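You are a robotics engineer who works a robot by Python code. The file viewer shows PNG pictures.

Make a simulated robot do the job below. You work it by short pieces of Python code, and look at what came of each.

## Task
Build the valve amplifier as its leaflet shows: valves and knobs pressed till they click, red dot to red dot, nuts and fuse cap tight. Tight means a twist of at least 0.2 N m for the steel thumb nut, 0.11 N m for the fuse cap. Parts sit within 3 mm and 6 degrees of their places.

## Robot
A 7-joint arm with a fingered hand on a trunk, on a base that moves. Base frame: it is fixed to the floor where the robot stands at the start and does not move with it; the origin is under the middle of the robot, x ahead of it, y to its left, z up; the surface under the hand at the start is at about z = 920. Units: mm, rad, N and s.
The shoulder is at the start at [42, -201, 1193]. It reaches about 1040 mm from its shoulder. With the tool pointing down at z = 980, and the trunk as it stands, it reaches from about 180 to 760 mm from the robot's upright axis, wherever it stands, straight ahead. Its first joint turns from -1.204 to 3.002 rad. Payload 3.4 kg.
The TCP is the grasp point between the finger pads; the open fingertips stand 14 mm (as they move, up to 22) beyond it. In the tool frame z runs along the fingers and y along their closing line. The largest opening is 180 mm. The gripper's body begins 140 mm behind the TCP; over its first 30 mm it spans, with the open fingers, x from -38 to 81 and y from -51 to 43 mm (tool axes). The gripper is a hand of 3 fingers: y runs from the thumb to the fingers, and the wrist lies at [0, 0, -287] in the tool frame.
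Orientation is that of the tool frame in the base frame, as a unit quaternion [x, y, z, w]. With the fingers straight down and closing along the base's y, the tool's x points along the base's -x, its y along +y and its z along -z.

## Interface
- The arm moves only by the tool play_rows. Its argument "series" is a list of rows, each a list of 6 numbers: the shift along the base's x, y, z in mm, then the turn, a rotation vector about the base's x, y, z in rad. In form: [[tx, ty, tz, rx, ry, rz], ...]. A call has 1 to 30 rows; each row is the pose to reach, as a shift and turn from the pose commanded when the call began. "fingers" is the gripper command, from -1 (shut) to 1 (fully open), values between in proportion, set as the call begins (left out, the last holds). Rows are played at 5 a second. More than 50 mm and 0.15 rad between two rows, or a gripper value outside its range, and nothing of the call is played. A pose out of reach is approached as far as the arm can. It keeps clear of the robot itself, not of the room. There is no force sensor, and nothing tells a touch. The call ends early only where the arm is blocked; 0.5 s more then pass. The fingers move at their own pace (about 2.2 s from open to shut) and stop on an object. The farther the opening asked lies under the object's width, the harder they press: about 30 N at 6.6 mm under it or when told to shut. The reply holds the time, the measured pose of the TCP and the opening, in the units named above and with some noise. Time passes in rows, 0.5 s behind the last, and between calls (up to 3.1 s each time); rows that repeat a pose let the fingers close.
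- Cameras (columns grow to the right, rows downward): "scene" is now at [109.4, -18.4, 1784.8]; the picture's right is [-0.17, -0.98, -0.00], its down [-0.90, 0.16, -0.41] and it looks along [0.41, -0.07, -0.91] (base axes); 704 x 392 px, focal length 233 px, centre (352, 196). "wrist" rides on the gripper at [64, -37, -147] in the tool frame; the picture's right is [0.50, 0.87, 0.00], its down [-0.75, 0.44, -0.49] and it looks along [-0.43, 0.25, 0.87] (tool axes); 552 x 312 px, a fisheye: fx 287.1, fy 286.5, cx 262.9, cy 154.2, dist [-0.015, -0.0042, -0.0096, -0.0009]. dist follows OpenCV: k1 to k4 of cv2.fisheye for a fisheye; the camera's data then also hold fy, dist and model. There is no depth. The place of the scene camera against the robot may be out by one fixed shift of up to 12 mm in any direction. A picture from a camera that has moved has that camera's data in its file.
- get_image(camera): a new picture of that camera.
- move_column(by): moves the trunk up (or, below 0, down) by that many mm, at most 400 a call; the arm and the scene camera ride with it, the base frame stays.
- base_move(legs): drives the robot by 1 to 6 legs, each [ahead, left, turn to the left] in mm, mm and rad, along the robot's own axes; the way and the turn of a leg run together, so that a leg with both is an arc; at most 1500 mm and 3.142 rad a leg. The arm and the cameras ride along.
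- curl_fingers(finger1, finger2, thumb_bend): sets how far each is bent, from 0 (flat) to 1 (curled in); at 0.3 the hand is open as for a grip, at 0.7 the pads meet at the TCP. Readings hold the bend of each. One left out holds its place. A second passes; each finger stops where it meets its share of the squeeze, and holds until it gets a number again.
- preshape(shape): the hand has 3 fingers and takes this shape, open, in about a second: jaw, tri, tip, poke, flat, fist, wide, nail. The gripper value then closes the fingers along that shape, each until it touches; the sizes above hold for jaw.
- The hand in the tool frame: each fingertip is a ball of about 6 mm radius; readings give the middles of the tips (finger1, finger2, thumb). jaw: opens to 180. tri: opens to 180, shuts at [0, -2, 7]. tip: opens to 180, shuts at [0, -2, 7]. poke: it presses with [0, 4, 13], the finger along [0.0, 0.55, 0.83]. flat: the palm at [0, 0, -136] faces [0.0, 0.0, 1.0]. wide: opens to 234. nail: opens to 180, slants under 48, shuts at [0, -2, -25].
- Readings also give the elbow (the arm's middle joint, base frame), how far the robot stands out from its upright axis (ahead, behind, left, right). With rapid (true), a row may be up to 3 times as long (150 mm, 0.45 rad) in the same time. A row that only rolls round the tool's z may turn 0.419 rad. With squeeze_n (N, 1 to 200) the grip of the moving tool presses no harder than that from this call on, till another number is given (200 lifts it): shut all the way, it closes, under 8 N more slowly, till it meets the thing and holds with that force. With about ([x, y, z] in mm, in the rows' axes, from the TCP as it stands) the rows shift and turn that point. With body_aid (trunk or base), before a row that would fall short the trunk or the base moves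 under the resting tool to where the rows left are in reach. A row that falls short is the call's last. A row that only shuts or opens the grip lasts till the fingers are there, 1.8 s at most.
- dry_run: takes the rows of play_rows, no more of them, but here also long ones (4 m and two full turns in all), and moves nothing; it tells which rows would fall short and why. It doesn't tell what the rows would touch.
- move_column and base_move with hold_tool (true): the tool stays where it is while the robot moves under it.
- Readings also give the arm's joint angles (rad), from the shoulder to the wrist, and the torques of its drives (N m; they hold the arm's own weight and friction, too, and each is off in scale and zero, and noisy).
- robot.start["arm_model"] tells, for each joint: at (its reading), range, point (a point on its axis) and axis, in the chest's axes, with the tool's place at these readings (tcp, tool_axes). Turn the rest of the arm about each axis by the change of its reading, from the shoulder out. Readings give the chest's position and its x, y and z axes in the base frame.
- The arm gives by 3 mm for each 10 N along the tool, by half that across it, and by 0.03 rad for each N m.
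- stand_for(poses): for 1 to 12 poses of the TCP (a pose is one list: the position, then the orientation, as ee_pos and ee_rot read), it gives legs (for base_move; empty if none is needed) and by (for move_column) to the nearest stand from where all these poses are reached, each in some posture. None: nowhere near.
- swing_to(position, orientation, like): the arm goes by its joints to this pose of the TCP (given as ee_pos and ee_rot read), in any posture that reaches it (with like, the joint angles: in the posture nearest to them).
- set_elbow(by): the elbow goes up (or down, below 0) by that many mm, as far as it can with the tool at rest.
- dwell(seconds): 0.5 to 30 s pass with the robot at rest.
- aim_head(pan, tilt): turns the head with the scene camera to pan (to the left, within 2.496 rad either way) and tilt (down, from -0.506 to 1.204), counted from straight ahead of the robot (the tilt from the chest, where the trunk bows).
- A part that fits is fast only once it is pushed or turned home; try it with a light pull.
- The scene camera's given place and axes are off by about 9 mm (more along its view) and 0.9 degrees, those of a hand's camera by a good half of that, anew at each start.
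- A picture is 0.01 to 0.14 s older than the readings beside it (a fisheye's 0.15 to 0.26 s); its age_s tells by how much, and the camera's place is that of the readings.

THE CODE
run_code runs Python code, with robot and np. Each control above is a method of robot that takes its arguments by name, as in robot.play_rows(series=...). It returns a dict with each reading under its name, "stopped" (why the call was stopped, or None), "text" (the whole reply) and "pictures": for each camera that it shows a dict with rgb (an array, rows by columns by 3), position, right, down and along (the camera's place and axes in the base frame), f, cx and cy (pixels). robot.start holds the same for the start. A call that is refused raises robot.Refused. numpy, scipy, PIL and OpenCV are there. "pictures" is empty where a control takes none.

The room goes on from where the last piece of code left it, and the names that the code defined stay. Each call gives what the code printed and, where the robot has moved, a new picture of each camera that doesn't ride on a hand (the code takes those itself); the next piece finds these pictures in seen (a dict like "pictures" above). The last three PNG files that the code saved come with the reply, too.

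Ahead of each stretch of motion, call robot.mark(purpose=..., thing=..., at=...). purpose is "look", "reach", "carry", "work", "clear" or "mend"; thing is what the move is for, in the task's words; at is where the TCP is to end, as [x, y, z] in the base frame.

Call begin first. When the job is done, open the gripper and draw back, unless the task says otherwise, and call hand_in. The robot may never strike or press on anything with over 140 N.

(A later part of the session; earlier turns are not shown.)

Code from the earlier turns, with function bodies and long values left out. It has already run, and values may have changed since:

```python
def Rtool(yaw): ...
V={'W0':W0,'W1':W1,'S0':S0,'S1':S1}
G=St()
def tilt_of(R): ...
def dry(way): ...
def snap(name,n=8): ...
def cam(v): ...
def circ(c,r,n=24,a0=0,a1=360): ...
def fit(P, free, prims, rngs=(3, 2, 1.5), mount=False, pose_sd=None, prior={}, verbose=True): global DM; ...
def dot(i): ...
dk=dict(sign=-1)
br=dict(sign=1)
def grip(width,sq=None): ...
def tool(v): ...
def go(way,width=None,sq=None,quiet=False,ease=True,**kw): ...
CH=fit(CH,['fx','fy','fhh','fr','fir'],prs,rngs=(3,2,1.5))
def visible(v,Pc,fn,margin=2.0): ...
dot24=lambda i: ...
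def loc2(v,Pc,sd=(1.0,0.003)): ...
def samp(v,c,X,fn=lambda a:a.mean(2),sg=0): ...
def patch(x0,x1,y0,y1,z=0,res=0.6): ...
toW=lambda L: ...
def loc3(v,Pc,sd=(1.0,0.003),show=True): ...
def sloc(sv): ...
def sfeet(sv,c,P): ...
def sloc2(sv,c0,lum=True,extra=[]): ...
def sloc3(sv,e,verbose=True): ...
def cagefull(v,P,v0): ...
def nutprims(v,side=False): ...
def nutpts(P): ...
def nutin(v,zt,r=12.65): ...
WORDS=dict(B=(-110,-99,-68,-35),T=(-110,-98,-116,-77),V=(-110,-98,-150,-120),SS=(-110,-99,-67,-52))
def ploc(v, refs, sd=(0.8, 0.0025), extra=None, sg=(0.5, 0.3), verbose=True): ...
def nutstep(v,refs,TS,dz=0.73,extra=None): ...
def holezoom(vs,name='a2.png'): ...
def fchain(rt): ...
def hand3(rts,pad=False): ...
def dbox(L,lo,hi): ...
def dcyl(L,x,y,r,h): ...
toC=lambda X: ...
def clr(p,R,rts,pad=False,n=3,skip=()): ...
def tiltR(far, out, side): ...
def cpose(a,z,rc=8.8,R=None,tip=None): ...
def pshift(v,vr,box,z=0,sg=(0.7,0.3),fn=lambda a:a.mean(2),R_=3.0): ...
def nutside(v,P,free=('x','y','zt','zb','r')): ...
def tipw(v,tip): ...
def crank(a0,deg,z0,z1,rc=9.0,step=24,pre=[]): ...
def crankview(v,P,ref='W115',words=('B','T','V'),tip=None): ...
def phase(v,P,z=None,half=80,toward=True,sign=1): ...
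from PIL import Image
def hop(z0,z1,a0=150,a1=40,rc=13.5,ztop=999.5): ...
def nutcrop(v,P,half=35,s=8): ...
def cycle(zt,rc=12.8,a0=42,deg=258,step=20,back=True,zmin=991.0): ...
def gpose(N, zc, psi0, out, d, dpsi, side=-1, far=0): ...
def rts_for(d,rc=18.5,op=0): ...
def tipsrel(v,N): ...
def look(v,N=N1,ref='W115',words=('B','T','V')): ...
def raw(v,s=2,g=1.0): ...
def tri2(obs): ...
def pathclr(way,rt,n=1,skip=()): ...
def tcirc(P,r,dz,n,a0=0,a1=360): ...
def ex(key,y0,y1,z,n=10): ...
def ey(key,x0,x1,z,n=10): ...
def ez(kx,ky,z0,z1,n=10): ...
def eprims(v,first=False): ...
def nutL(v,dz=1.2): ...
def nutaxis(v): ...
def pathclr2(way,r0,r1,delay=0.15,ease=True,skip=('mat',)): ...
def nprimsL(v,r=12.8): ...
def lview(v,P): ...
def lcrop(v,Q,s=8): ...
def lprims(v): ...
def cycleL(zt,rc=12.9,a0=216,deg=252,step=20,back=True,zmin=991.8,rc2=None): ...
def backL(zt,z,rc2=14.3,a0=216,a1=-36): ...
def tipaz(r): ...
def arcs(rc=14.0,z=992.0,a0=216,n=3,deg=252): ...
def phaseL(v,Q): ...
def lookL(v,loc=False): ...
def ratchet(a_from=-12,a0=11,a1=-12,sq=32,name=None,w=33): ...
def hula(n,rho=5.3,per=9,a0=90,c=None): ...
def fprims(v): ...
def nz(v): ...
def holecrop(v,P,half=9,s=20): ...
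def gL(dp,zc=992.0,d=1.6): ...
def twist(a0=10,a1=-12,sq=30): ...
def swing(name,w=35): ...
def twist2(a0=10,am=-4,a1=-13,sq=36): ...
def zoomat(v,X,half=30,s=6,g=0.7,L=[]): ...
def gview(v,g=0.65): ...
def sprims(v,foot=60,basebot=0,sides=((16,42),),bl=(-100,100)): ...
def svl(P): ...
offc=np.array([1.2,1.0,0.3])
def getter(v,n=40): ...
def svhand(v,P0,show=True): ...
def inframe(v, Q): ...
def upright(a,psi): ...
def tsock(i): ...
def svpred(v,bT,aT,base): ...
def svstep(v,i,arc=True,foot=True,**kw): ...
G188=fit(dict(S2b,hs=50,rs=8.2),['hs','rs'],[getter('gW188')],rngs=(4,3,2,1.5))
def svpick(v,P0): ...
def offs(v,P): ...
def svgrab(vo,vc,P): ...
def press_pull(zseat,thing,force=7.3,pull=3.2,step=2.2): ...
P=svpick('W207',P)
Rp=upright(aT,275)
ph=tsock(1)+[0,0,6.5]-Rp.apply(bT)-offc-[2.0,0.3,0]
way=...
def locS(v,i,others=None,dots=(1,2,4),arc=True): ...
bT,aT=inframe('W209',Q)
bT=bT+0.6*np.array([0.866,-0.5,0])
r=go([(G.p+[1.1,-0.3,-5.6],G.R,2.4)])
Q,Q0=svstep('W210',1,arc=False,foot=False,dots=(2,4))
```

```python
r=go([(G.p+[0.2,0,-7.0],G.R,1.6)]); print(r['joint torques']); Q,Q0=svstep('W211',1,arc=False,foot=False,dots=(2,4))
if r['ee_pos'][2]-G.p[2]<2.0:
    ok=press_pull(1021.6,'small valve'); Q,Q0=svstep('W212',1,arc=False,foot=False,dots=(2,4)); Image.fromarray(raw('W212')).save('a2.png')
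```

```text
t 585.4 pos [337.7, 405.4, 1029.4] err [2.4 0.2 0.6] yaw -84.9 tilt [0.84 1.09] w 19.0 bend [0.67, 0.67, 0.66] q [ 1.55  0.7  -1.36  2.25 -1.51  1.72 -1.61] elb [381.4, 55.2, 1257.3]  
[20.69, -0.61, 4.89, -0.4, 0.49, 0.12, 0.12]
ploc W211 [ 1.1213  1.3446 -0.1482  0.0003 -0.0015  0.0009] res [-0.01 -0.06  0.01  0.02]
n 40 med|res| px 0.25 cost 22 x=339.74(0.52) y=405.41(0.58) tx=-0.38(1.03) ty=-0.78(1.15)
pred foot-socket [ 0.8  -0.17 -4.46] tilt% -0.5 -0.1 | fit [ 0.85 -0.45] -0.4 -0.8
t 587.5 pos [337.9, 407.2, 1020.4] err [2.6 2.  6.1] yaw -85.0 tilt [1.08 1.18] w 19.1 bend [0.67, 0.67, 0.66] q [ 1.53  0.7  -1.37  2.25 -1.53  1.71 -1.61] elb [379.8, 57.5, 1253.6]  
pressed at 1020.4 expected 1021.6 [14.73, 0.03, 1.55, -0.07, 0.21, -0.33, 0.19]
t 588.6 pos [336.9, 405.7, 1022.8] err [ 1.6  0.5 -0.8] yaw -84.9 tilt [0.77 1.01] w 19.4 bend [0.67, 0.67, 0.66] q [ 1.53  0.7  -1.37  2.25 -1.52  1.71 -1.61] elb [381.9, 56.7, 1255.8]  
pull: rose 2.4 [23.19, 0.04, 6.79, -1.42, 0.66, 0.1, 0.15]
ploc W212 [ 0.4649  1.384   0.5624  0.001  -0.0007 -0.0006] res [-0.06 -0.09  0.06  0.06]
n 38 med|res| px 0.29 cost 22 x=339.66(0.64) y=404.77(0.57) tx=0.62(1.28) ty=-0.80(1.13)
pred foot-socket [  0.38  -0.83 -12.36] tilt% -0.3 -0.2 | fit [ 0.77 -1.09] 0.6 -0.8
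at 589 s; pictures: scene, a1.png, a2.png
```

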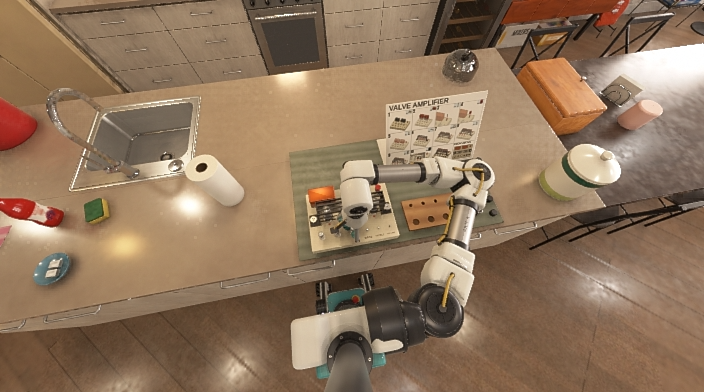

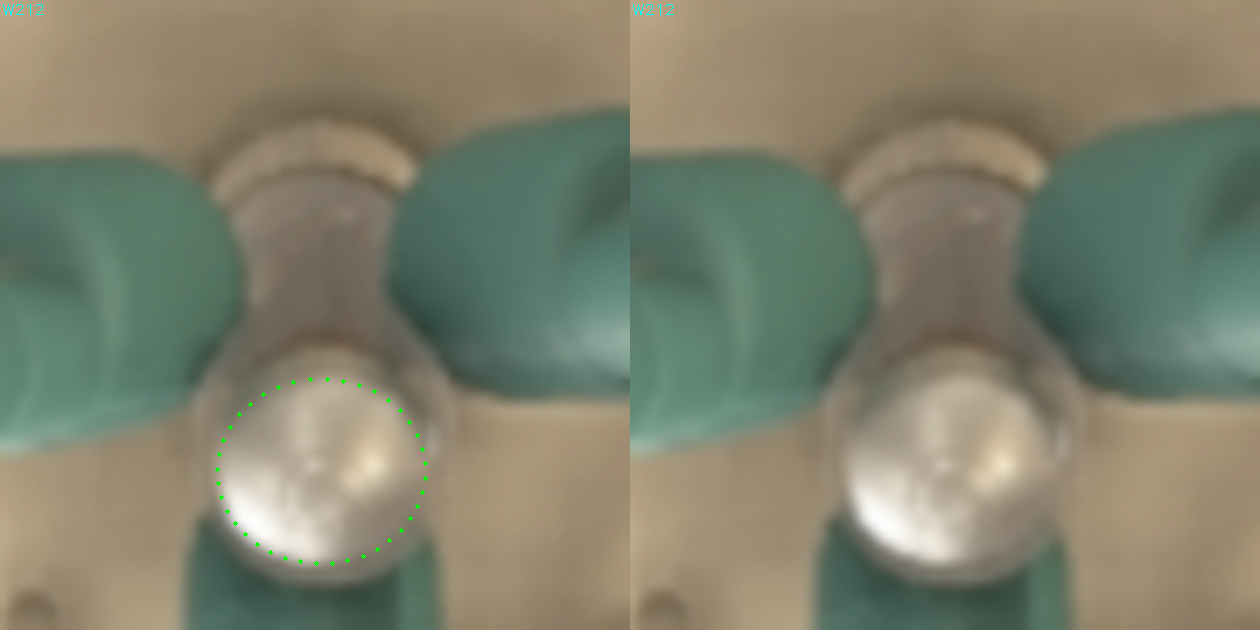

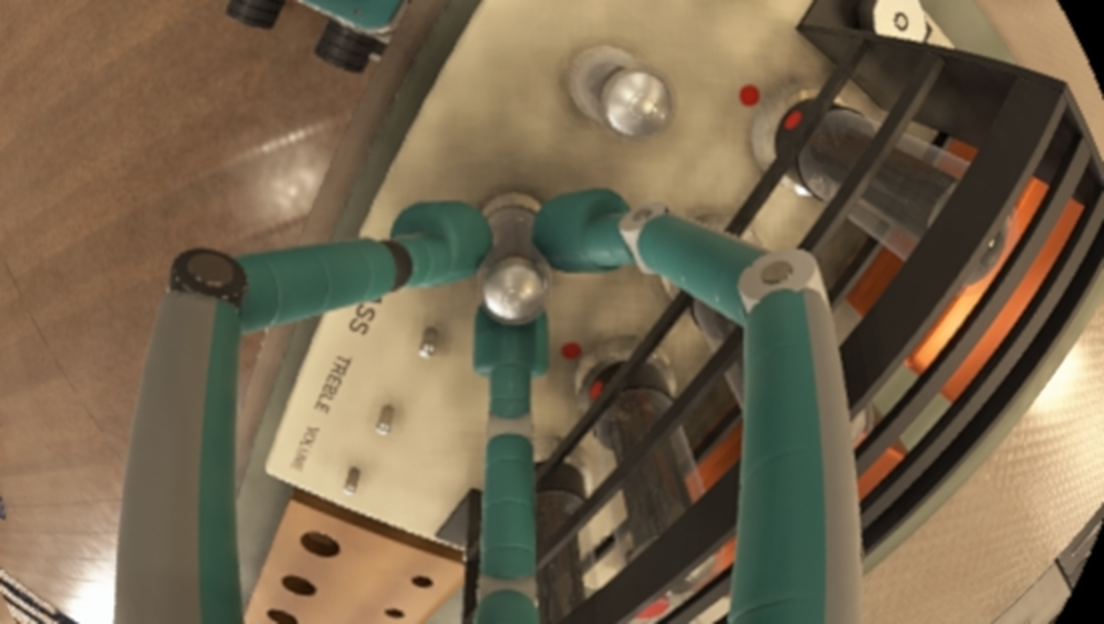

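```python
r=go([(G.p+[0,0,2.0],G.R)]); print(r['joint torques']); Q,Q0=svstep('W213',1,arc=False,foot=False,dots=(2,4))
# getter heights of seated valves from localised views
def getz(v,i):
    S=tsock(i); g=gview(v); P=fit(dict(G188,x=S[0],y=S[1],z0=978.5,tx=0,ty=0),['z0','rs'],[getter(g)],rngs=(4,3,2,1.5),verbose=False); return round(P['z0'],2),round(P['rs'],2)
print(getz('W197',3),getz('W204',2),getz('W213',1),getz('W204',3),getz('W213',2),getz('W209',2),getz('W201',3))
```

```text
t 589.3 pos [336.9, 406.4, 1023.6] err [ 1.6  1.2 -2. ] yaw -84.9 tilt [0.77 1.01] w 19.5 bend [0.67, 0.67, 0.66] q [ 1.53  0.7  -1.37  2.25 -1.52  1.71 -1.61] elb [381.9, 56.7, 1255.8]  
[25.75, -0.28, 7.13, -2.08, 0.88, 0.11, 0.23]
ploc W213 [ 1.3264  1.1325 -0.2098  0.0008 -0.0008  0.0018] res [-0.06 -0.02  0.04  0.01]
n 39 med|res| px 0.39 cost 35 x=340.24(0.67) y=404.85(0.54) tx=0.87(1.33) ty=-0.71(1.08)
pred foot-socket [  0.93  -0.82 -11.56] tilt% -0.2 -0.3 | fit [ 1.36 -1.01] 0.9 -0.7
(np.float64(980.39), np.float64(8.27)) (np.float64(981.36), np.float64(8.03)) (np.float64(983.3), np.float64(7.87)) (np.float64(977.53), np.float64(8.0)) (np.float64(975.22), np.float64(7.56)) (np.float64(973.14), np.float64(7.26)) (np.float64(975.4), np.float64(7.84))
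at 589 s; pictures: scene, a1.png
```

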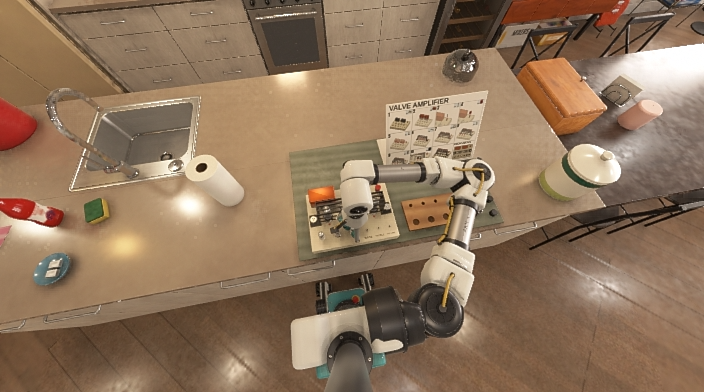

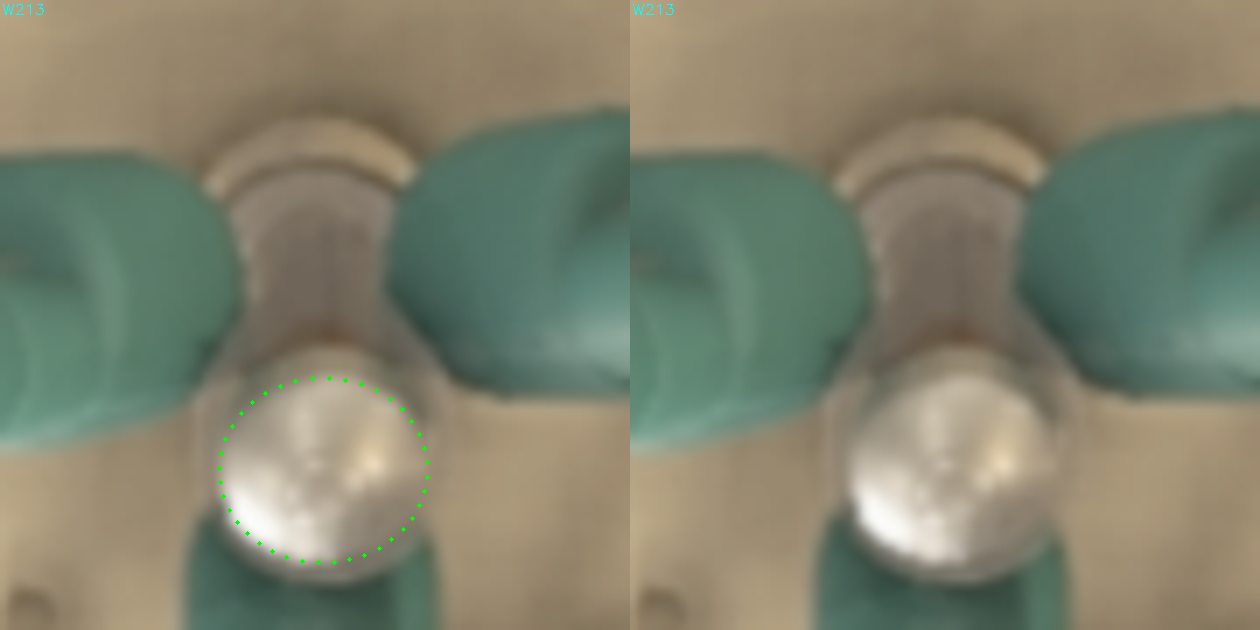

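```python
def shprims(v,bot=True,side=True,half=60):
    out=[(v,lambda P:circ([P['x'],P['y'],P['zt']],P['ro'],40),dict(br,thr=3)),(v,lambda P:circ([P['x'],P['y'],P['zt']],P['ri'],40),dict(dk,thr=3))]
    return out
def shmid(v): # bright ridge of the rim
    pass
SH0=dict(zt=979,ro=14.5,ri=12.8,zb=929.5)
SB=fit(dict(SH0,x=556,y=-192.6),['x','y','zt','ro','ri'],[q for v in ('W145','W146','W205','W206') for q in shprims(v)],rngs=(5,3,1.5,1.0),pose_sd=(0.8,0.002))
SC=fit(dict(SB,x=616,y=-194.6),['x','y'],[q for v in ('W205','W206','W85') for q in shprims(v)],rngs=(5,3,1.5,1.0),pose_sd=(0.8,0.002))
SA=fit(dict(SB,x=378.5,y=-115),['x','y'],[q for v in ('W60','W85','W86','W25') for q in shprims(v)],rngs=(5,3,1.5,1.0),pose_sd=(0.8,0.002))
def shl(P): return [circ([P['x'],P['y'],P['zt']],P['ro'],24),circ([P['x'],P['y'],P['zt']],P['ri'],24),circ([P['x'],P['y'],P['zb']],P['ro'],24)]
A=[zoomat('W146',(SB['x'],SB['y'],960),48,5,L=shl(SB)),zoomat('W206',(SB['x'],SB['y'],955),48,5,L=shl(SB)),zoomat('W206',(SC['x'],SC['y'],955),48,5,L=shl(SC))]
Image.fromarray(np.hstack(A)).save('a1.png')
Image.fromarray(np.array(Image.fromarray(V['W108']['rgb']).crop((20,130,330,312)).rotate(-140+0,expand=True,resample=Image.BICUBIC)).repeat(1,0)).resize((1100,1000),Image.LANCZOS).save('a2.png')
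```

```text
n 279 med|res| px 0.33 cost 199 x=554.04(0.72) y=-188.48(0.66) zt=978.95(0.86) ro=14.29(0.08) ri=12.27(0.07)
W145 [ 0.5824 -0.4637  0.016  -0.0004 -0.0004 -0.    ]
W146 [-1.4085  0.4784  0.2611 -0.      0.0008  0.    ]
W205 [-0.3265  0.2107 -0.3037  0.0011  0.0001 -0.0005]
W206 [ 0.7081 -0.2285  0.0199  0.0003 -0.0008  0.0008]
n 221 med|res| px 0.33 cost 129 x=611.47(0.75) y=-191.54(0.66)
W205 [-0.3733 -0.1249 -0.5881  0.001   0.0001 -0.0004]
W206 [ 0.9103 -0.2722  0.0141  0.0004 -0.0007  0.0008]
W85 [-0.2697  0.4264 -0.5596  0.0013  0.0012  0.0002]
n 228 med|res| px 0.10 cost 40 x=377.73(0.52) y=-114.62(0.54)
W25 [-0.1666 -0.2982 -1.8152  0.001   0.0001 -0.0001]
W60 [-0.5823 -0.2399 -2.109  -0.0001  0.0011 -0.0002]
W85 [ 0.1574 -0.1518 -0.3734  0.0001 -0.0003  0.0001]
W86 [ 0.6013  1.1561 -0.1424  0.0008 -0.0003 -0.0001]
at 589 s; pictures: a1.png, a2.png
```

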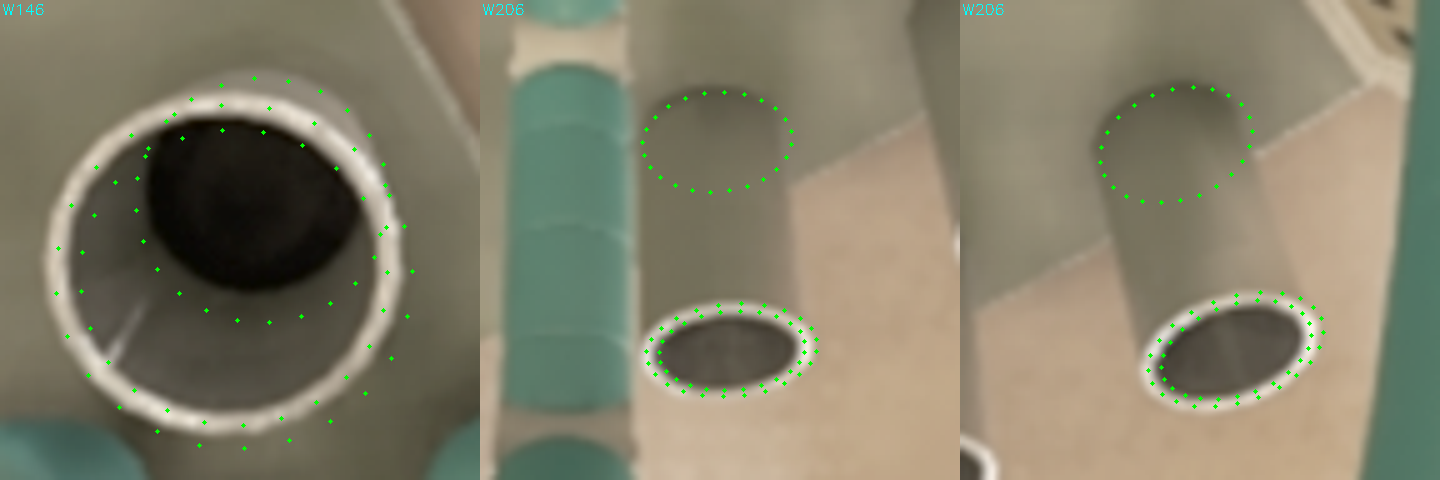

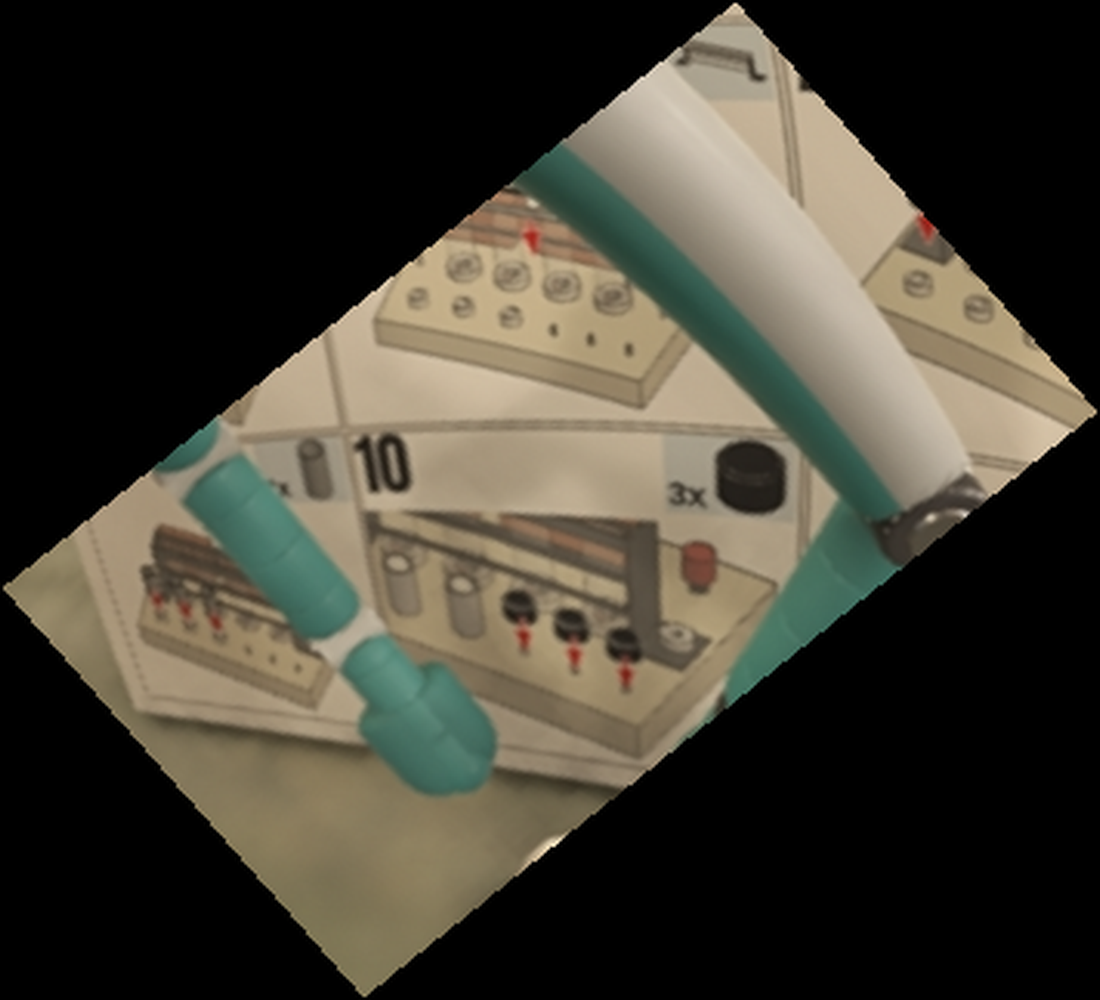

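```python
vs=('W145','W146','W205','W206'); P0=dict(SB)
for v in vs:
    V[v].pop('E',None); Pv=fit(dict(SB,ro=14.3,ri=12.4),['x','y'],shprims(v),rngs=(6,4,2,1.5))
X,e=tri2([('W145',487,81),('W146',481,117),('W205',564,515)]); print(X,e)
Pv=fit(dict(SB,x=555.5,y=-188,ro=14.3,ri=12.4),['x','y','ro','ri'],shprims('W146'),rngs=(8,5,3,1.5,1.0))
pr=[('W146',lambda P:circ([P['x'],P['y'],P['zb']],P['r'],24,95,215),dict(dk,thr=2))]
Pb=fit(dict(Pv,r=12.6),['r','zb'],pr,rngs=(3,2,1.5),prior=dict(zb=1.5))
a=zoomat('W146',(Pv['x'],Pv['y'],965),46,8,L=shl(Pv)+[pr[0][1](Pb)])
for v,i in (('W177',3),('W169',3),('W154',3),('W164',3),('W164',2),('W190',2)):
    S=tsock(i); F=fit(dict(x=S[0],y=S[1],ro=12.5,ri=6.9),['x','y','ro','ri'],[(v,lambda P:circ([P['x'],P['y'],S[2]],P['ro'],40),dict(br,thr=2)),(v,lambda P:circ([P['x'],P['y'],S[2]],P['ri'],24),dk)],rngs=(4,3,2,1.5))
b=zoomat('W154',tsock(3),30,12,L=[circ(tsock(3),12.5,24)])
Image.fromarray(a).save('a1.png'); Image.fromarray(b).save('a2.png')
```

```text
n 80 med|res| px 0.20 cost 28 x=553.39(0.04) y=-187.93(0.03)
n 80 med|res| px 0.29 cost 49 x=555.47(0.03) y=-188.23(0.03)
n 80 med|res| px 0.39 cost 59 x=554.17(0.09) y=-189.46(0.12)
n 80 med|res| px 0.40 cost 58 x=553.00(0.09) y=-188.39(0.12)
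[ 554.54457756 -188.25461604  978.51594029] [1.0, 1.1, 0.1]
n 80 med|res| px 0.14 cost 19 x=555.47(0.02) y=-188.22(0.02) ro=14.10(0.02) ri=12.46(0.02)
n 24 med|res| px 0.09 cost 2 r=12.00(0.16) zb=929.54(0.89)
n 64 med|res| px 0.12 cost 10 x=328.55(0.06) y=525.07(0.06) ro=11.88(0.05) ri=6.88(0.06)
n 64 med|res| px 0.10 cost 8 x=328.41(0.06) y=525.58(0.05) ro=11.91(0.05) ri=6.91(0.06)
n 64 med|res| px 0.12 cost 7 x=328.69(0.04) y=525.28(0.05) ro=11.92(0.04) ri=7.04(0.05)
n 64 med|res| px 0.10 cost 7 x=328.59(0.04) y=525.26(0.05) ro=11.91(0.04) ri=7.02(0.05)
n 64 med|res| px 0.12 cost 9 x=333.59(0.06) y=465.71(0.07) ro=11.92(0.06) ri=6.98(0.06)
n 64 med|res| px 0.10 cost 9 x=333.80(0.05) y=465.62(0.06) ro=12.09(0.05) ri=7.01(0.06)
at 589 s; pictures: a1.png, a2.png
```

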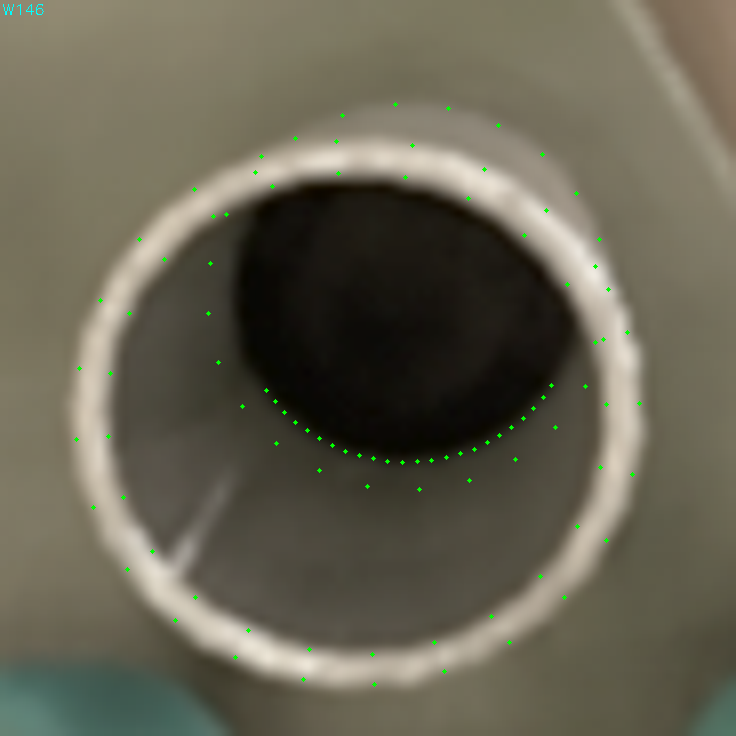

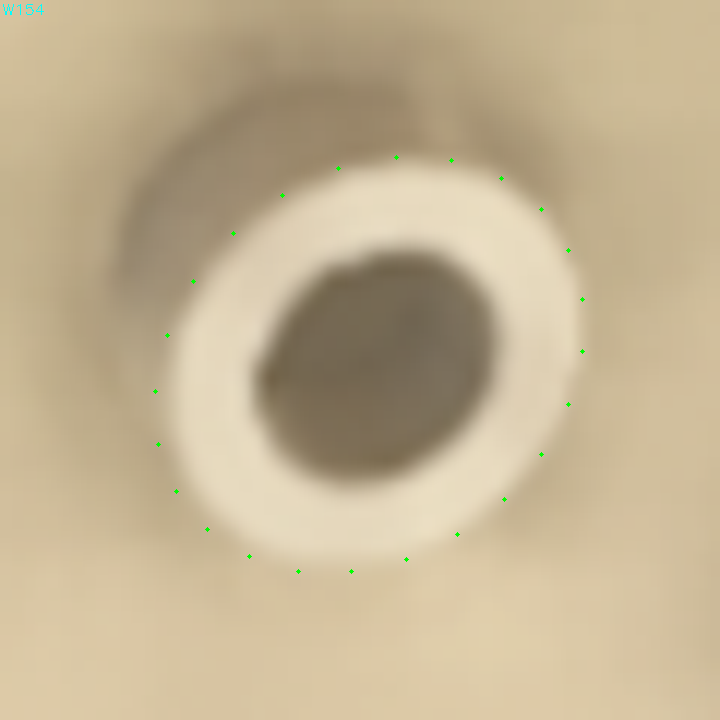

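```python
SH0=dict(zt=979.0,ro=14.1,ri=12.46,zb=929.5)
SA=dict(SH0,x=377.7,y=-114.6); SB=dict(SH0,x=554.5,y=-188.3); SC=dict(SH0,x=611.5,y=-191.5)
p0=G.p.copy(); robot.mark(purpose='clear',thing='small valve',at=[float(x) for x in p0+[0,0,36]])
r=go([(p0+[0,0,-1.5],G.R),(p0+[0,0,-1.5],G.R),(p0+[0,0,8],G.R),(p0+[-1,-1,34],Rtool(275),14)],width=36,ease=False)
robot.mark(purpose='reach',thing='shield',at=[377.7,-114.6,975.0])
way=[((328,350,1072),272),((340,200,1066),258),((372,-90,1030),237),((376.2,-115.6,1002),235,16)]
pathclr(way,28,skip=('mat',)); dry(way)
r=go(way,width=44,sq=10)
def shpick(v,P0):
    if v not in V: snap(v)
    T,R=tool(v); P=fit(dict(P0,**SH0),['x','y'],shprims(v),rngs=(8,5,3,1.5),verbose=False); P=fit(P,['x','y','zt'],shprims(v),rngs=(2,1.5,1.0))
    print('TCP',T.round(1),'shield in tool',R.inv().apply([P['x']-T[0],P['y']-T[1],P['zt']-T[2]]).round(2))
    Image.fromarray(zoomat(v,(P['x'],P['y'],960),48,8,L=shl(P))).save('a1.png'); return P
P=shpick('W214',SA); print(offs('W214',P)); Image.fromarray(raw('W214')).save('a2.png')
```

```text
t 590.8 pos [335.6, 404.9, 1059.7] err [1.3 0.7 0.1] yaw -84.9 tilt [-0.34  0.31] w 35.4 bend [0.62, 0.62, 0.62] q [ 1.59  0.68 -1.32  2.22 -1.42  1.77 -1.61] elb [386.7, 62.4, 1272.3]  
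19 [('cage', 19.9), ('cage', 24.9), ('cage', 22.5), ('cage', 20.0), ('cage', 17.5), ('cage', 37.7), ('cage', 76.5), ('chassis', 112.2), ('chassis', 146.7), ('chassis', 184.2), ('cage', 216.4), ('cage', 251.2), ('cage', 288.2), ('cage', 293.8), ('cage', 299.8), ('cage', 305.0), ('chassis', 305.6), ('chassis', 305.6), ('chassis', 305.6)]
19 every row is in reach
fingertips at the last pose, as now bent (base frame): [[399.0, -104.0, 995.0], [376.0, -138.0, 995.0], [358.0, -101.0, 995.0]]
t 594.8 pos [377.1, -115.8, 1001.9] err [ 0.9 -0.2 -0.1] yaw -125.1 tilt [-0.21  0.15] w 42.4 bend [0.6, 0.6, 0.6] q [ 1.37  1.82 -1.32  1.7  -1.52  1.6  -2.57] elb [19.0, -129.5, 1285.0]  
n 80 med|res| px 0.17 cost 19 x=377.19(0.04) y=-113.88(0.15) zt=980.16(0.35)
TCP [ 376.8 -116.9 1001.8] shield in tool [ 2.7  -1.33 21.61]
[-0.21120275  4.76631497  0.        ]
at 595 s; pictures: scene, a1.png, a2.png
```

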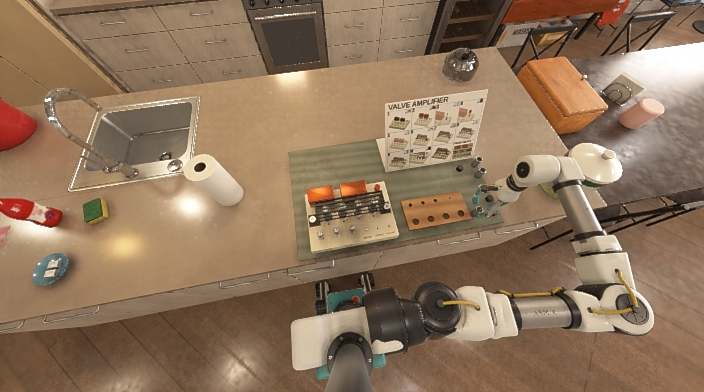

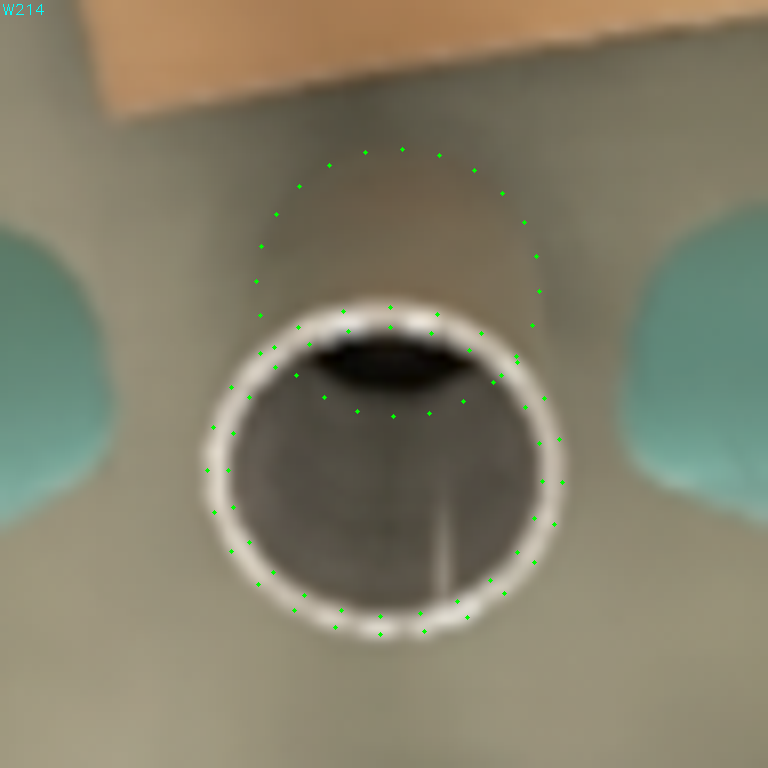

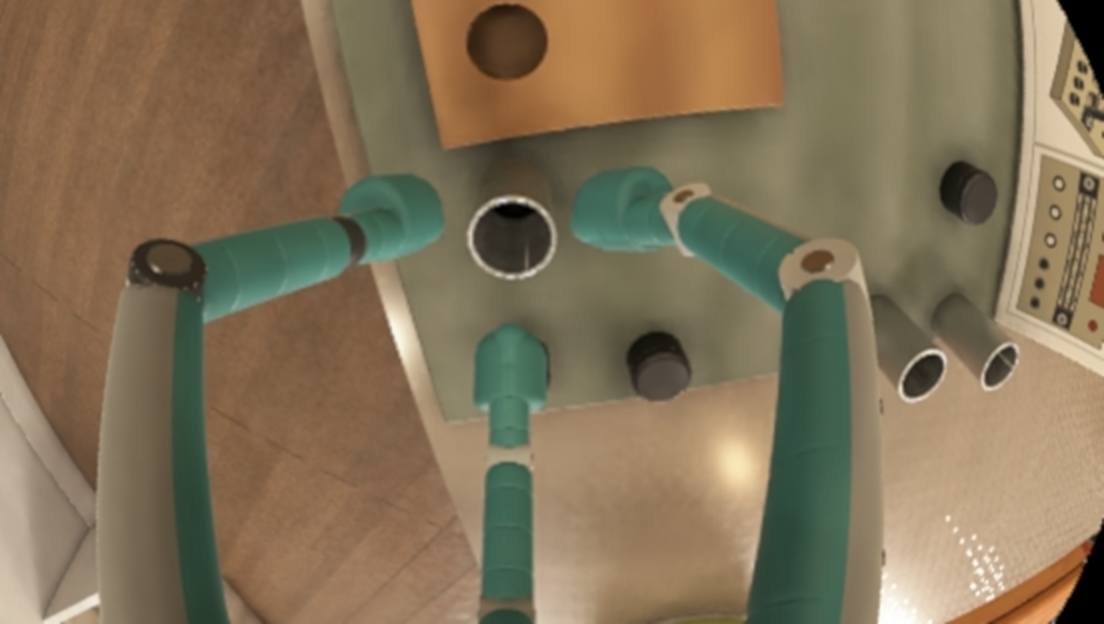

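```python
EQ=np.array([-0.4,0.6,0]); d=offs('W214',P)-[0.4,0.8,0]; print(d)
r=go([(G.p+d+[0,0,-9],G.R,10),(G.p+d+[0,0,-27],G.R,9)])
P=shpick('W215',P); print(offs('W215',P))
```

```text
[-0.27808298  2.87589178  0.        ]
t 596.0 pos [377.4, -110.0, 973.8] err [ 1.5  2.7 -1.2] yaw -125.1 tilt [-0.36  0.2 ] w 42.4 bend [0.6, 0.6, 0.6] q [ 1.34  1.81 -1.37  1.71 -1.52  1.52 -2.56] elb [22.0, -127.2, 1285.1]  
n 80 med|res| px 0.18 cost 19 x=376.66(0.04) y=-114.12(0.13) zt=980.71(0.27)
TCP [ 376.6 -112.3  973.9] shield in tool [-1.43  1.06 -6.81]
[-0.17648572 -1.12157376  0.        ]
at 596 s; pictures: scene, a1.png
```

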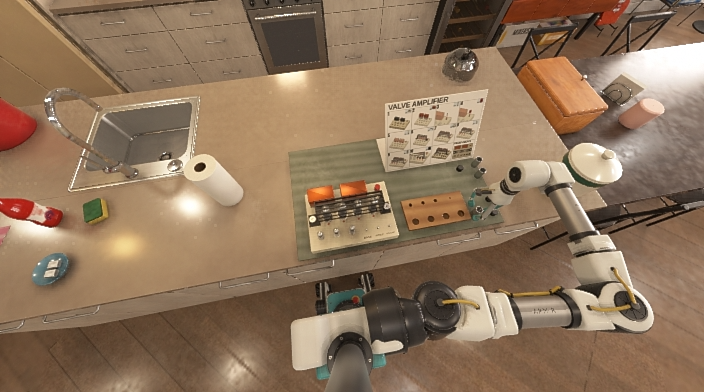

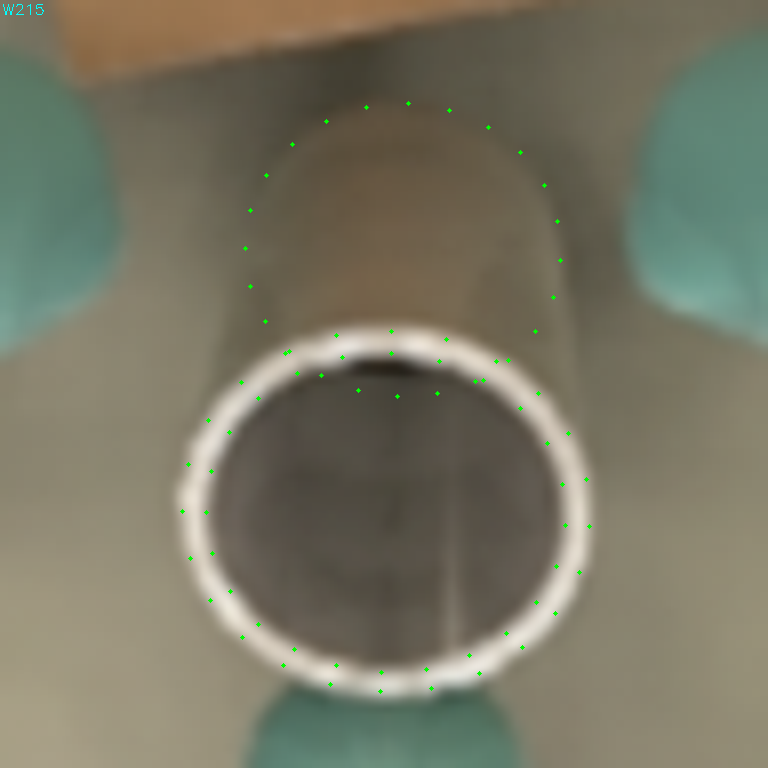

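```python
r=grip(10,10); print(r['fingertips'])
v='W216'; snap(v); T,R=tool(v)
def shtop(v,P0,free=('x','y','zt')):
    pr=[(q[0],q[1],dict(q[2],usemask=False)) for q in shprims(v)]
    P=fit(P0,['x','y'],pr,rngs=(6,4,2),verbose=False); return fit(P,list(free),pr,rngs=(2,1.5,1.0))
P2=shtop(v,P); print(R.inv().apply([P2['x']-T[0],P2['y']-T[1],P2['zt']-T[2]]).round(2))
X=(P['x'],P['y'],960); Image.fromarray(np.hstack([zoomat('W215',X,48,7,g=0.55),zoomat('W216',X,48,7,g=0.55,L=shl(P2))])).save('a1.png')
```

```text
t 597.2 pos [377.5, -110.0, 974.0] err [ 1.6  2.7 -1. ] yaw -125.1 tilt [-0.31  0.1 ] w 24.0 bend [0.65, 0.65, 0.65] q [ 1.34  1.81 -1.37  1.71 -1.52  1.52 -2.56] elb [22.0, -127.2, 1285.1]  
[[15.8, 8.4, 6.5], [-16.2, 9.2, 6.5], [-0.3, -16.3, 7.4]]
n 80 med|res| px 0.15 cost 24 x=377.17(0.04) y=-113.18(0.14) zt=982.68(0.26)
[-0.42  0.82 -8.68]
at 597 s; pictures: scene, a1.png
```

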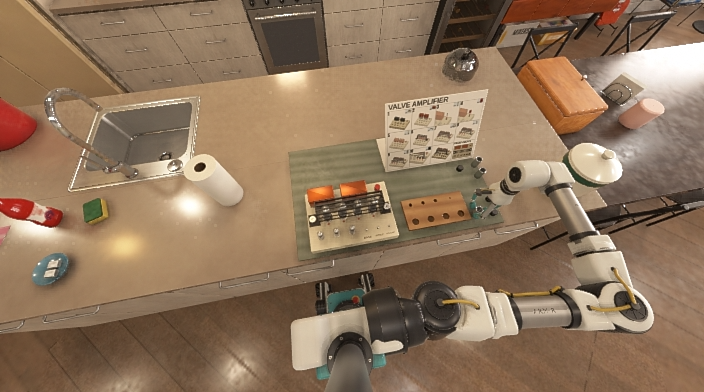

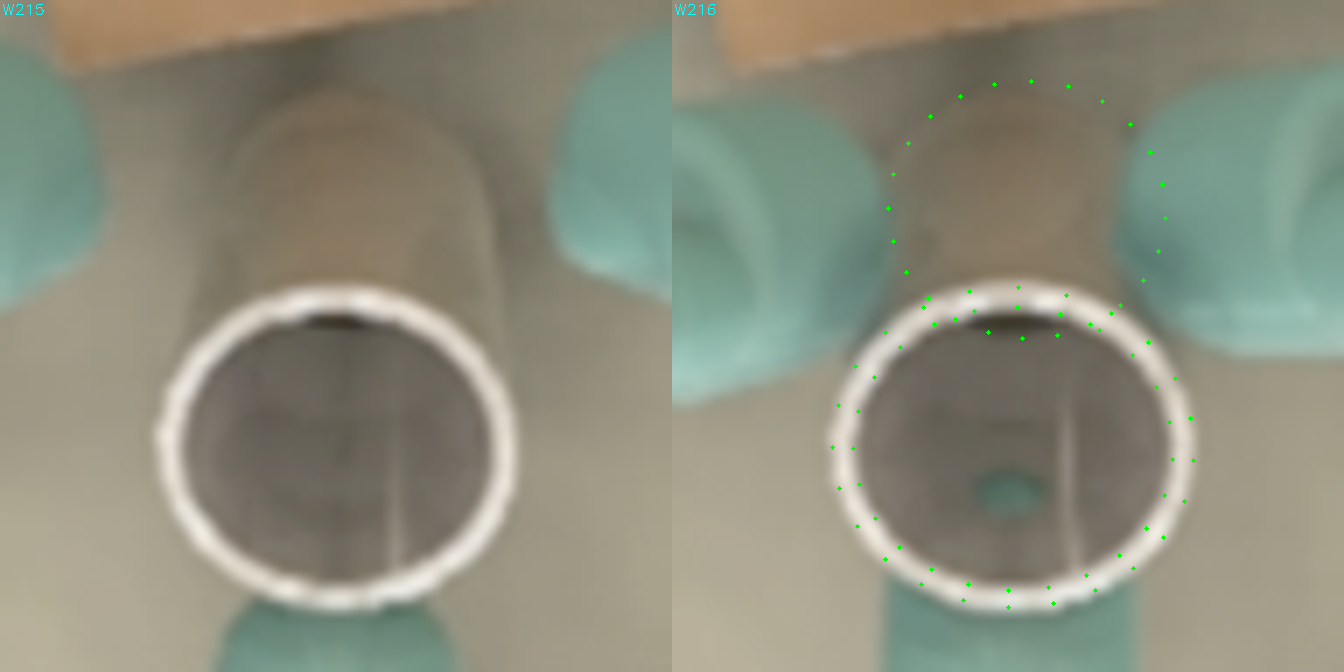

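```python
tT=np.array([-0.5,0.8,-8.0]); LS=50.5
def shover(i,gap=6): 
    S=tsock(i); p=S-Rtool(275).apply([tT[0],tT[1],0])-offc-[1.2,0.3,0]; p[2]=1033.5+gap+LS+tT[2]; return p
ph=shover(3); print(ph)
way=[(G.p+[0,0,14],G.R,14),(G.p+[-2,8,60],G.R,47),((335,190,1100),258,48),((318,400,1102),272,48),(ph+[-3,-25,14],275,48),(ph,275,18)]
pathclr(way,19,skip=('mat',)); dry(way)
robot.mark(purpose='carry',thing='shield',at=[float(ph[0]),float(ph[1]),1021.5])
r=go(way); print(r['fingertips']); v='W217'; snap(v); Image.fromarray(raw(v)).save('a2.png')
T,R=tool(v); P=shtop(v,dict(SH0,x=T[0],y=T[1],zt=T[2]+8)); print(R.inv().apply([P['x']-T[0],P['y']-T[1],P['zt']-T[2]]).round(2))
X=(P['x'],P['y'],P['zt']-32); Image.fromarray(np.hstack([zoomat(v,X,52,6,g=0.8),zoomat(v,X,52,6,g=0.8,L=shl(dict(P,zb=P['zt']-LS))+[circ(tsock(3),11.9,24),circ(tsock(3)-[0,0,11.8],11.9,24)])])).save('a1.png')
```

```text
[ 325.16417257  524.53159811 1082.        ]
22 [('chassis', 296.1), ('cage', 303.6), ('cage', 267.3), ('cage', 233.7), ('cage', 203.9), ('chassis', 171.7), ('cage', 137.6), ('cage', 97.7), ('cage', 62.6), ('cage', 37.8), ('cage', 37.4), ('cage', 38.8), ('cage', 40.3), ('cage', 41.8), ('cage', 37.7), ('cage', 33.6), ('cage', 29.5), ('cage', 24.1), ('cage', 20.6), ('cage', 19.9), ('cage', 19.8), ('cage', 19.8)]
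22 every row is in reach
fingertips at the last pose, as now bent (base frame): [[334.0, 542.0, 1075.0], [337.0, 511.0, 1075.0], [310.0, 524.0, 1075.0]]
t 601.9 pos [326.1, 526.2, 1082.3] err [0.9 1.7 0.3] yaw -84.9 tilt [-0.42  0.22] w 24.0 bend [0.65, 0.65, 0.65] q [ 1.69  0.32 -1.4   2.01 -1.4   1.71 -1.46] elb [430.2, 192.3, 1315.8]  
[[15.2, 8.9, 6.2], [-16.3, 10.2, 7.3], [-0.4, -16.4, 5.6]]
n 80 med|res| px 0.22 cost 23 x=327.22(0.08) y=524.10(0.12) zt=1092.14(0.27)
[-1.24  1.46 -8.3 ]
at 602 s; pictures: scene, a2.png, a1.png
```

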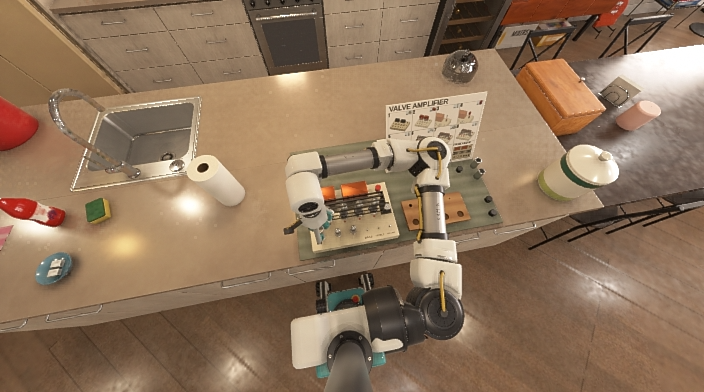

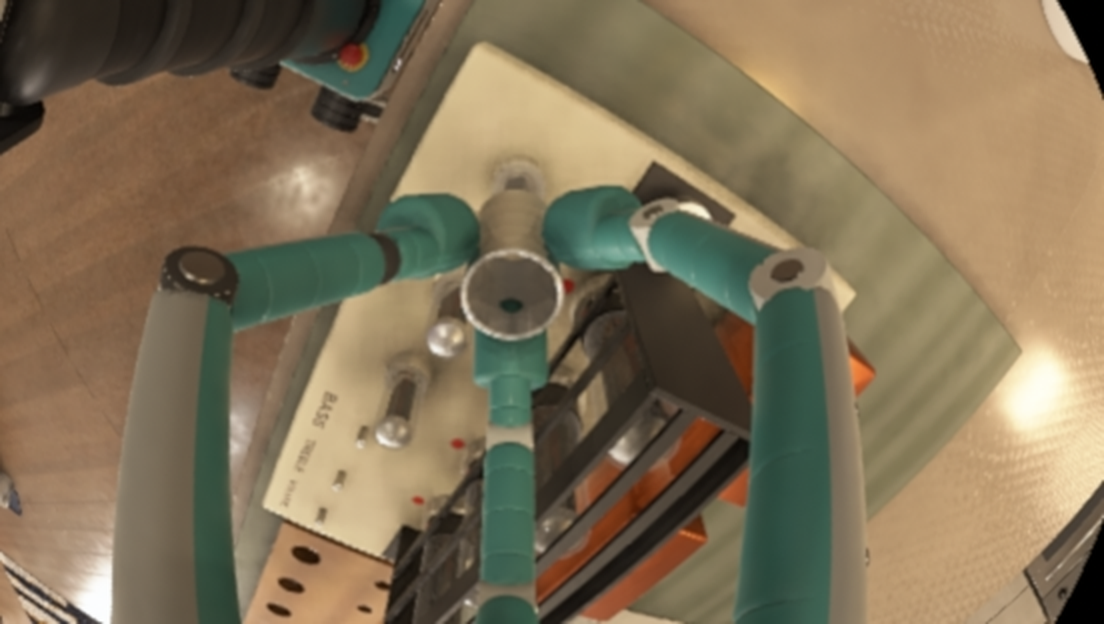

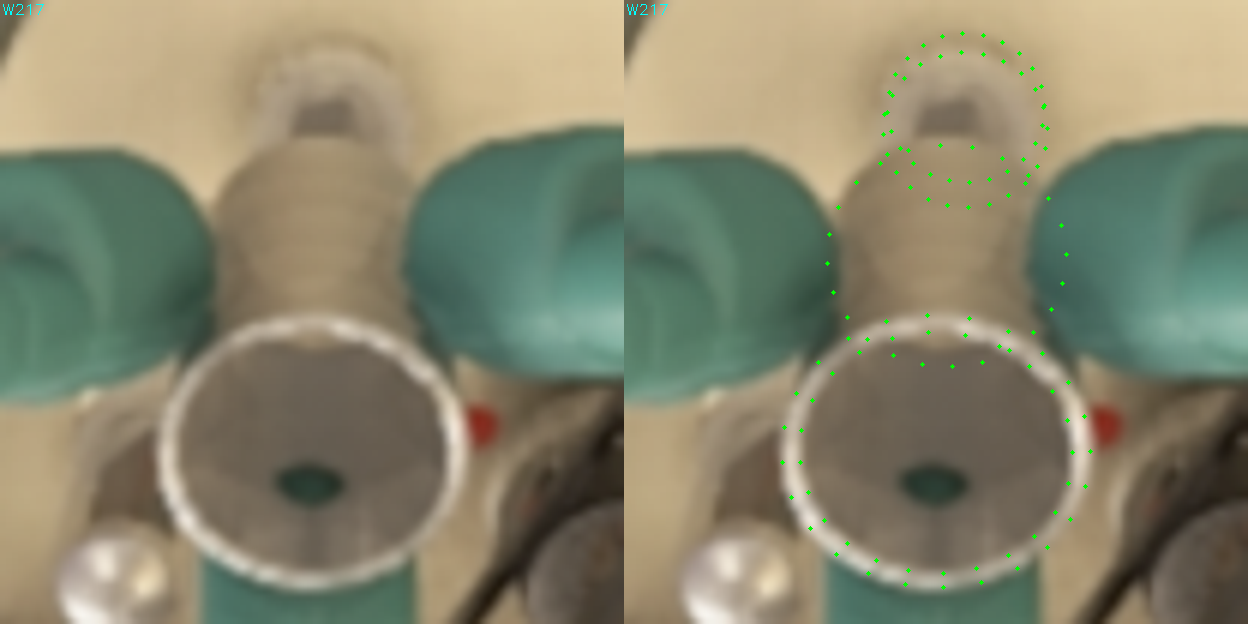

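```python
def locW(v,dots=(1,2),words=('B','T')):
    V[v].pop('E',None); ex_=[((lambda j:lambda P:dot(j)(CH))(j),dk) for j in dots]; refs=[('W115',WORDS[k],0) for k in words]
    fit({},[],[(v,f,o_) for f,o_ in ex_],rngs=(4,3,2,1.5),pose_sd=(1.5,0.003),verbose=False); V[v]['E']=G.last[1][v]
    ploc(v,refs,sd=(1.5,0.003),extra=ex_)
def shstep(v,i,bot=True,sockarc=True,**kw):
    if v not in V: snap(v)
    locW(v,**kw); S=tsock(i); c=cam(v); zc=c['position'][2]-147.2; T,R=tool(v)
    P=shtop(v,dict(SH0,x=T[0],y=T[1],zt=zc-tT[2]),free=('x','y')); a0=np.degrees(np.arctan2(*(c['position'][:2]-S[:2])[::-1])); zb=P['zt']-LS; g=gview(v,0.8)
    L=[q[1](P) for q in shprims(v)]; out='top-socket %s'%np.round([P['x']-S[0],P['y']-S[1]],2); B=None
    if bot:
        pb=[(g,lambda Q:circ([Q['x'],Q['y'],zb],14.1,30,a0-48,a0+48),dict(thr=1.2,usemask=False))]
        B=fit(dict(x=P['x']+shstep.d[0],y=P['y']+shstep.d[1]),['x','y'],pb,rngs=(2.5,2,1.5),verbose=False); L.append(pb[0][1](B)); out+=' bottom-socket %s'%np.round([B['x']-S[0],B['y']-S[1]],2)
    if sockarc:
        pa=[(g,lambda Q:circ([Q['x'],Q['y'],CH['z']],11.9,30,a0-60,a0+60),dict(thr=0.8,usemask=False))]
        A=fit(dict(x=S[0],y=S[1]),['x','y'],pa,rngs=(2,1.5),verbose=False); L.append(pa[0][1](A)); out+=' socket arc %s'%np.round([A['x']-S[0],A['y']-S[1]],2)
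    print(out,'bottom z %.1f'%zb); X=(P['x'],P['y'],P['zt']-32); Image.fromarray(np.hstack([zoomat(v,X,52,6,g=0.8),zoomat(v,X,52,6,g=0.8,L=L)])).save('a1.png'); return P,B
shstep.d=np.array([-1.0,0.6])
P,B=shstep('W217',3)
```

```text
ploc W217 [ 0.6492  0.1477 -0.9675  0.0022 -0.0006  0.0011] res [-0.06  0.    0.1  -0.02]
n 80 med|res| px 0.23 cost 23 x=327.97(0.03) y=524.69(0.04)
top-socket [-0.43 -0.71] bottom-socket [-1.08  0.1 ] socket arc [-0.42  0.63] bottom z 1040.8
at 602 s; pictures: a1.png
```

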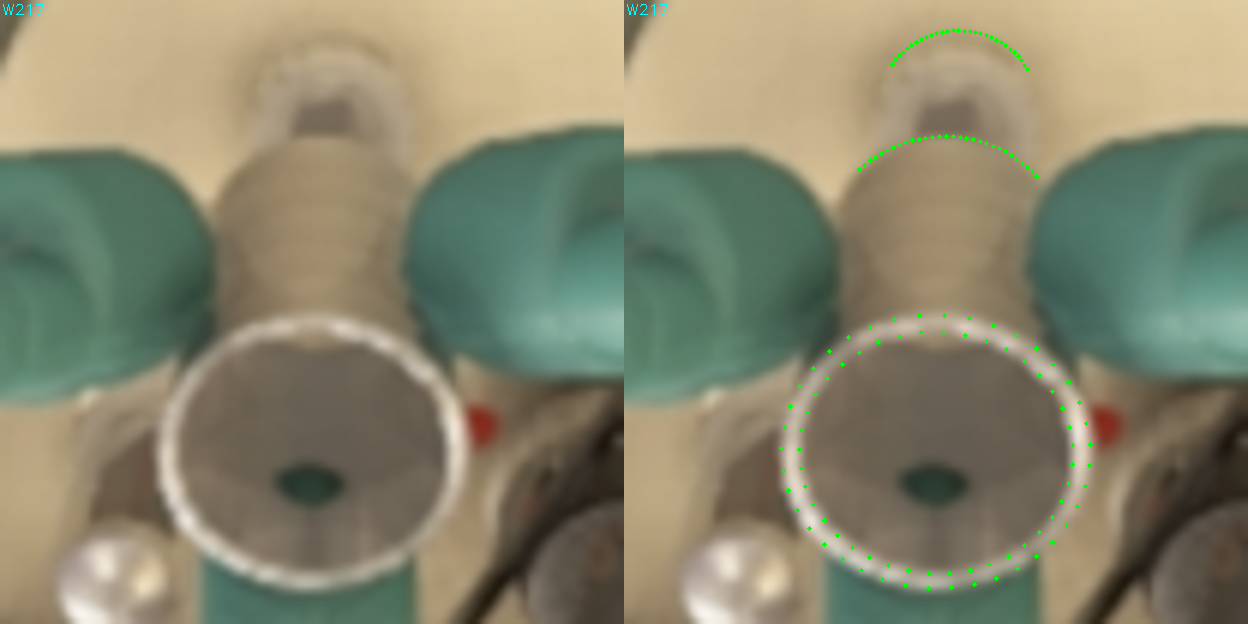

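```python
shstep.d=np.array([B['x']-P['x'],B['y']-P['y']])
r=go([(G.p+[0.6,0,-4],G.R,5),(G.p+[0.6,0,-14],G.R,5),(G.p+[0.6,0,-46.5],G.R,8)]); print(r['joint torques'])
P,B=shstep('W218',3,dots=(1,2,4)); Image.fromarray(raw('W218')).save('a2.png')
```

```text
t 603.9 pos [326.9, 526.1, 1036.4] err [1.1 1.6 0.9] yaw -84.9 tilt [-0.42  0.22] w 24.9 bend [0.65, 0.65, 0.65] q [ 1.62  0.33 -1.46  2.03 -1.49  1.66 -1.45] elb [433.1, 187.9, 1290.5]  
[24.62, -0.65, 6.12, -1.48, 0.46, 0.08, 0.26]
ploc W218 [1.6853 1.2794 0.2123 0.0014 0.     0.0012] res [-0.09 -0.02 -0.    0.04]
n 80 med|res| px 0.13 cost 21 x=329.64(0.03) y=525.22(0.04)
top-socket [ 1.23 -0.19] bottom-socket [ 0.39 -0.03] socket arc [0.23 0.41] bottom z 995.8
at 604 s; pictures: scene, a1.png, a2.png
```

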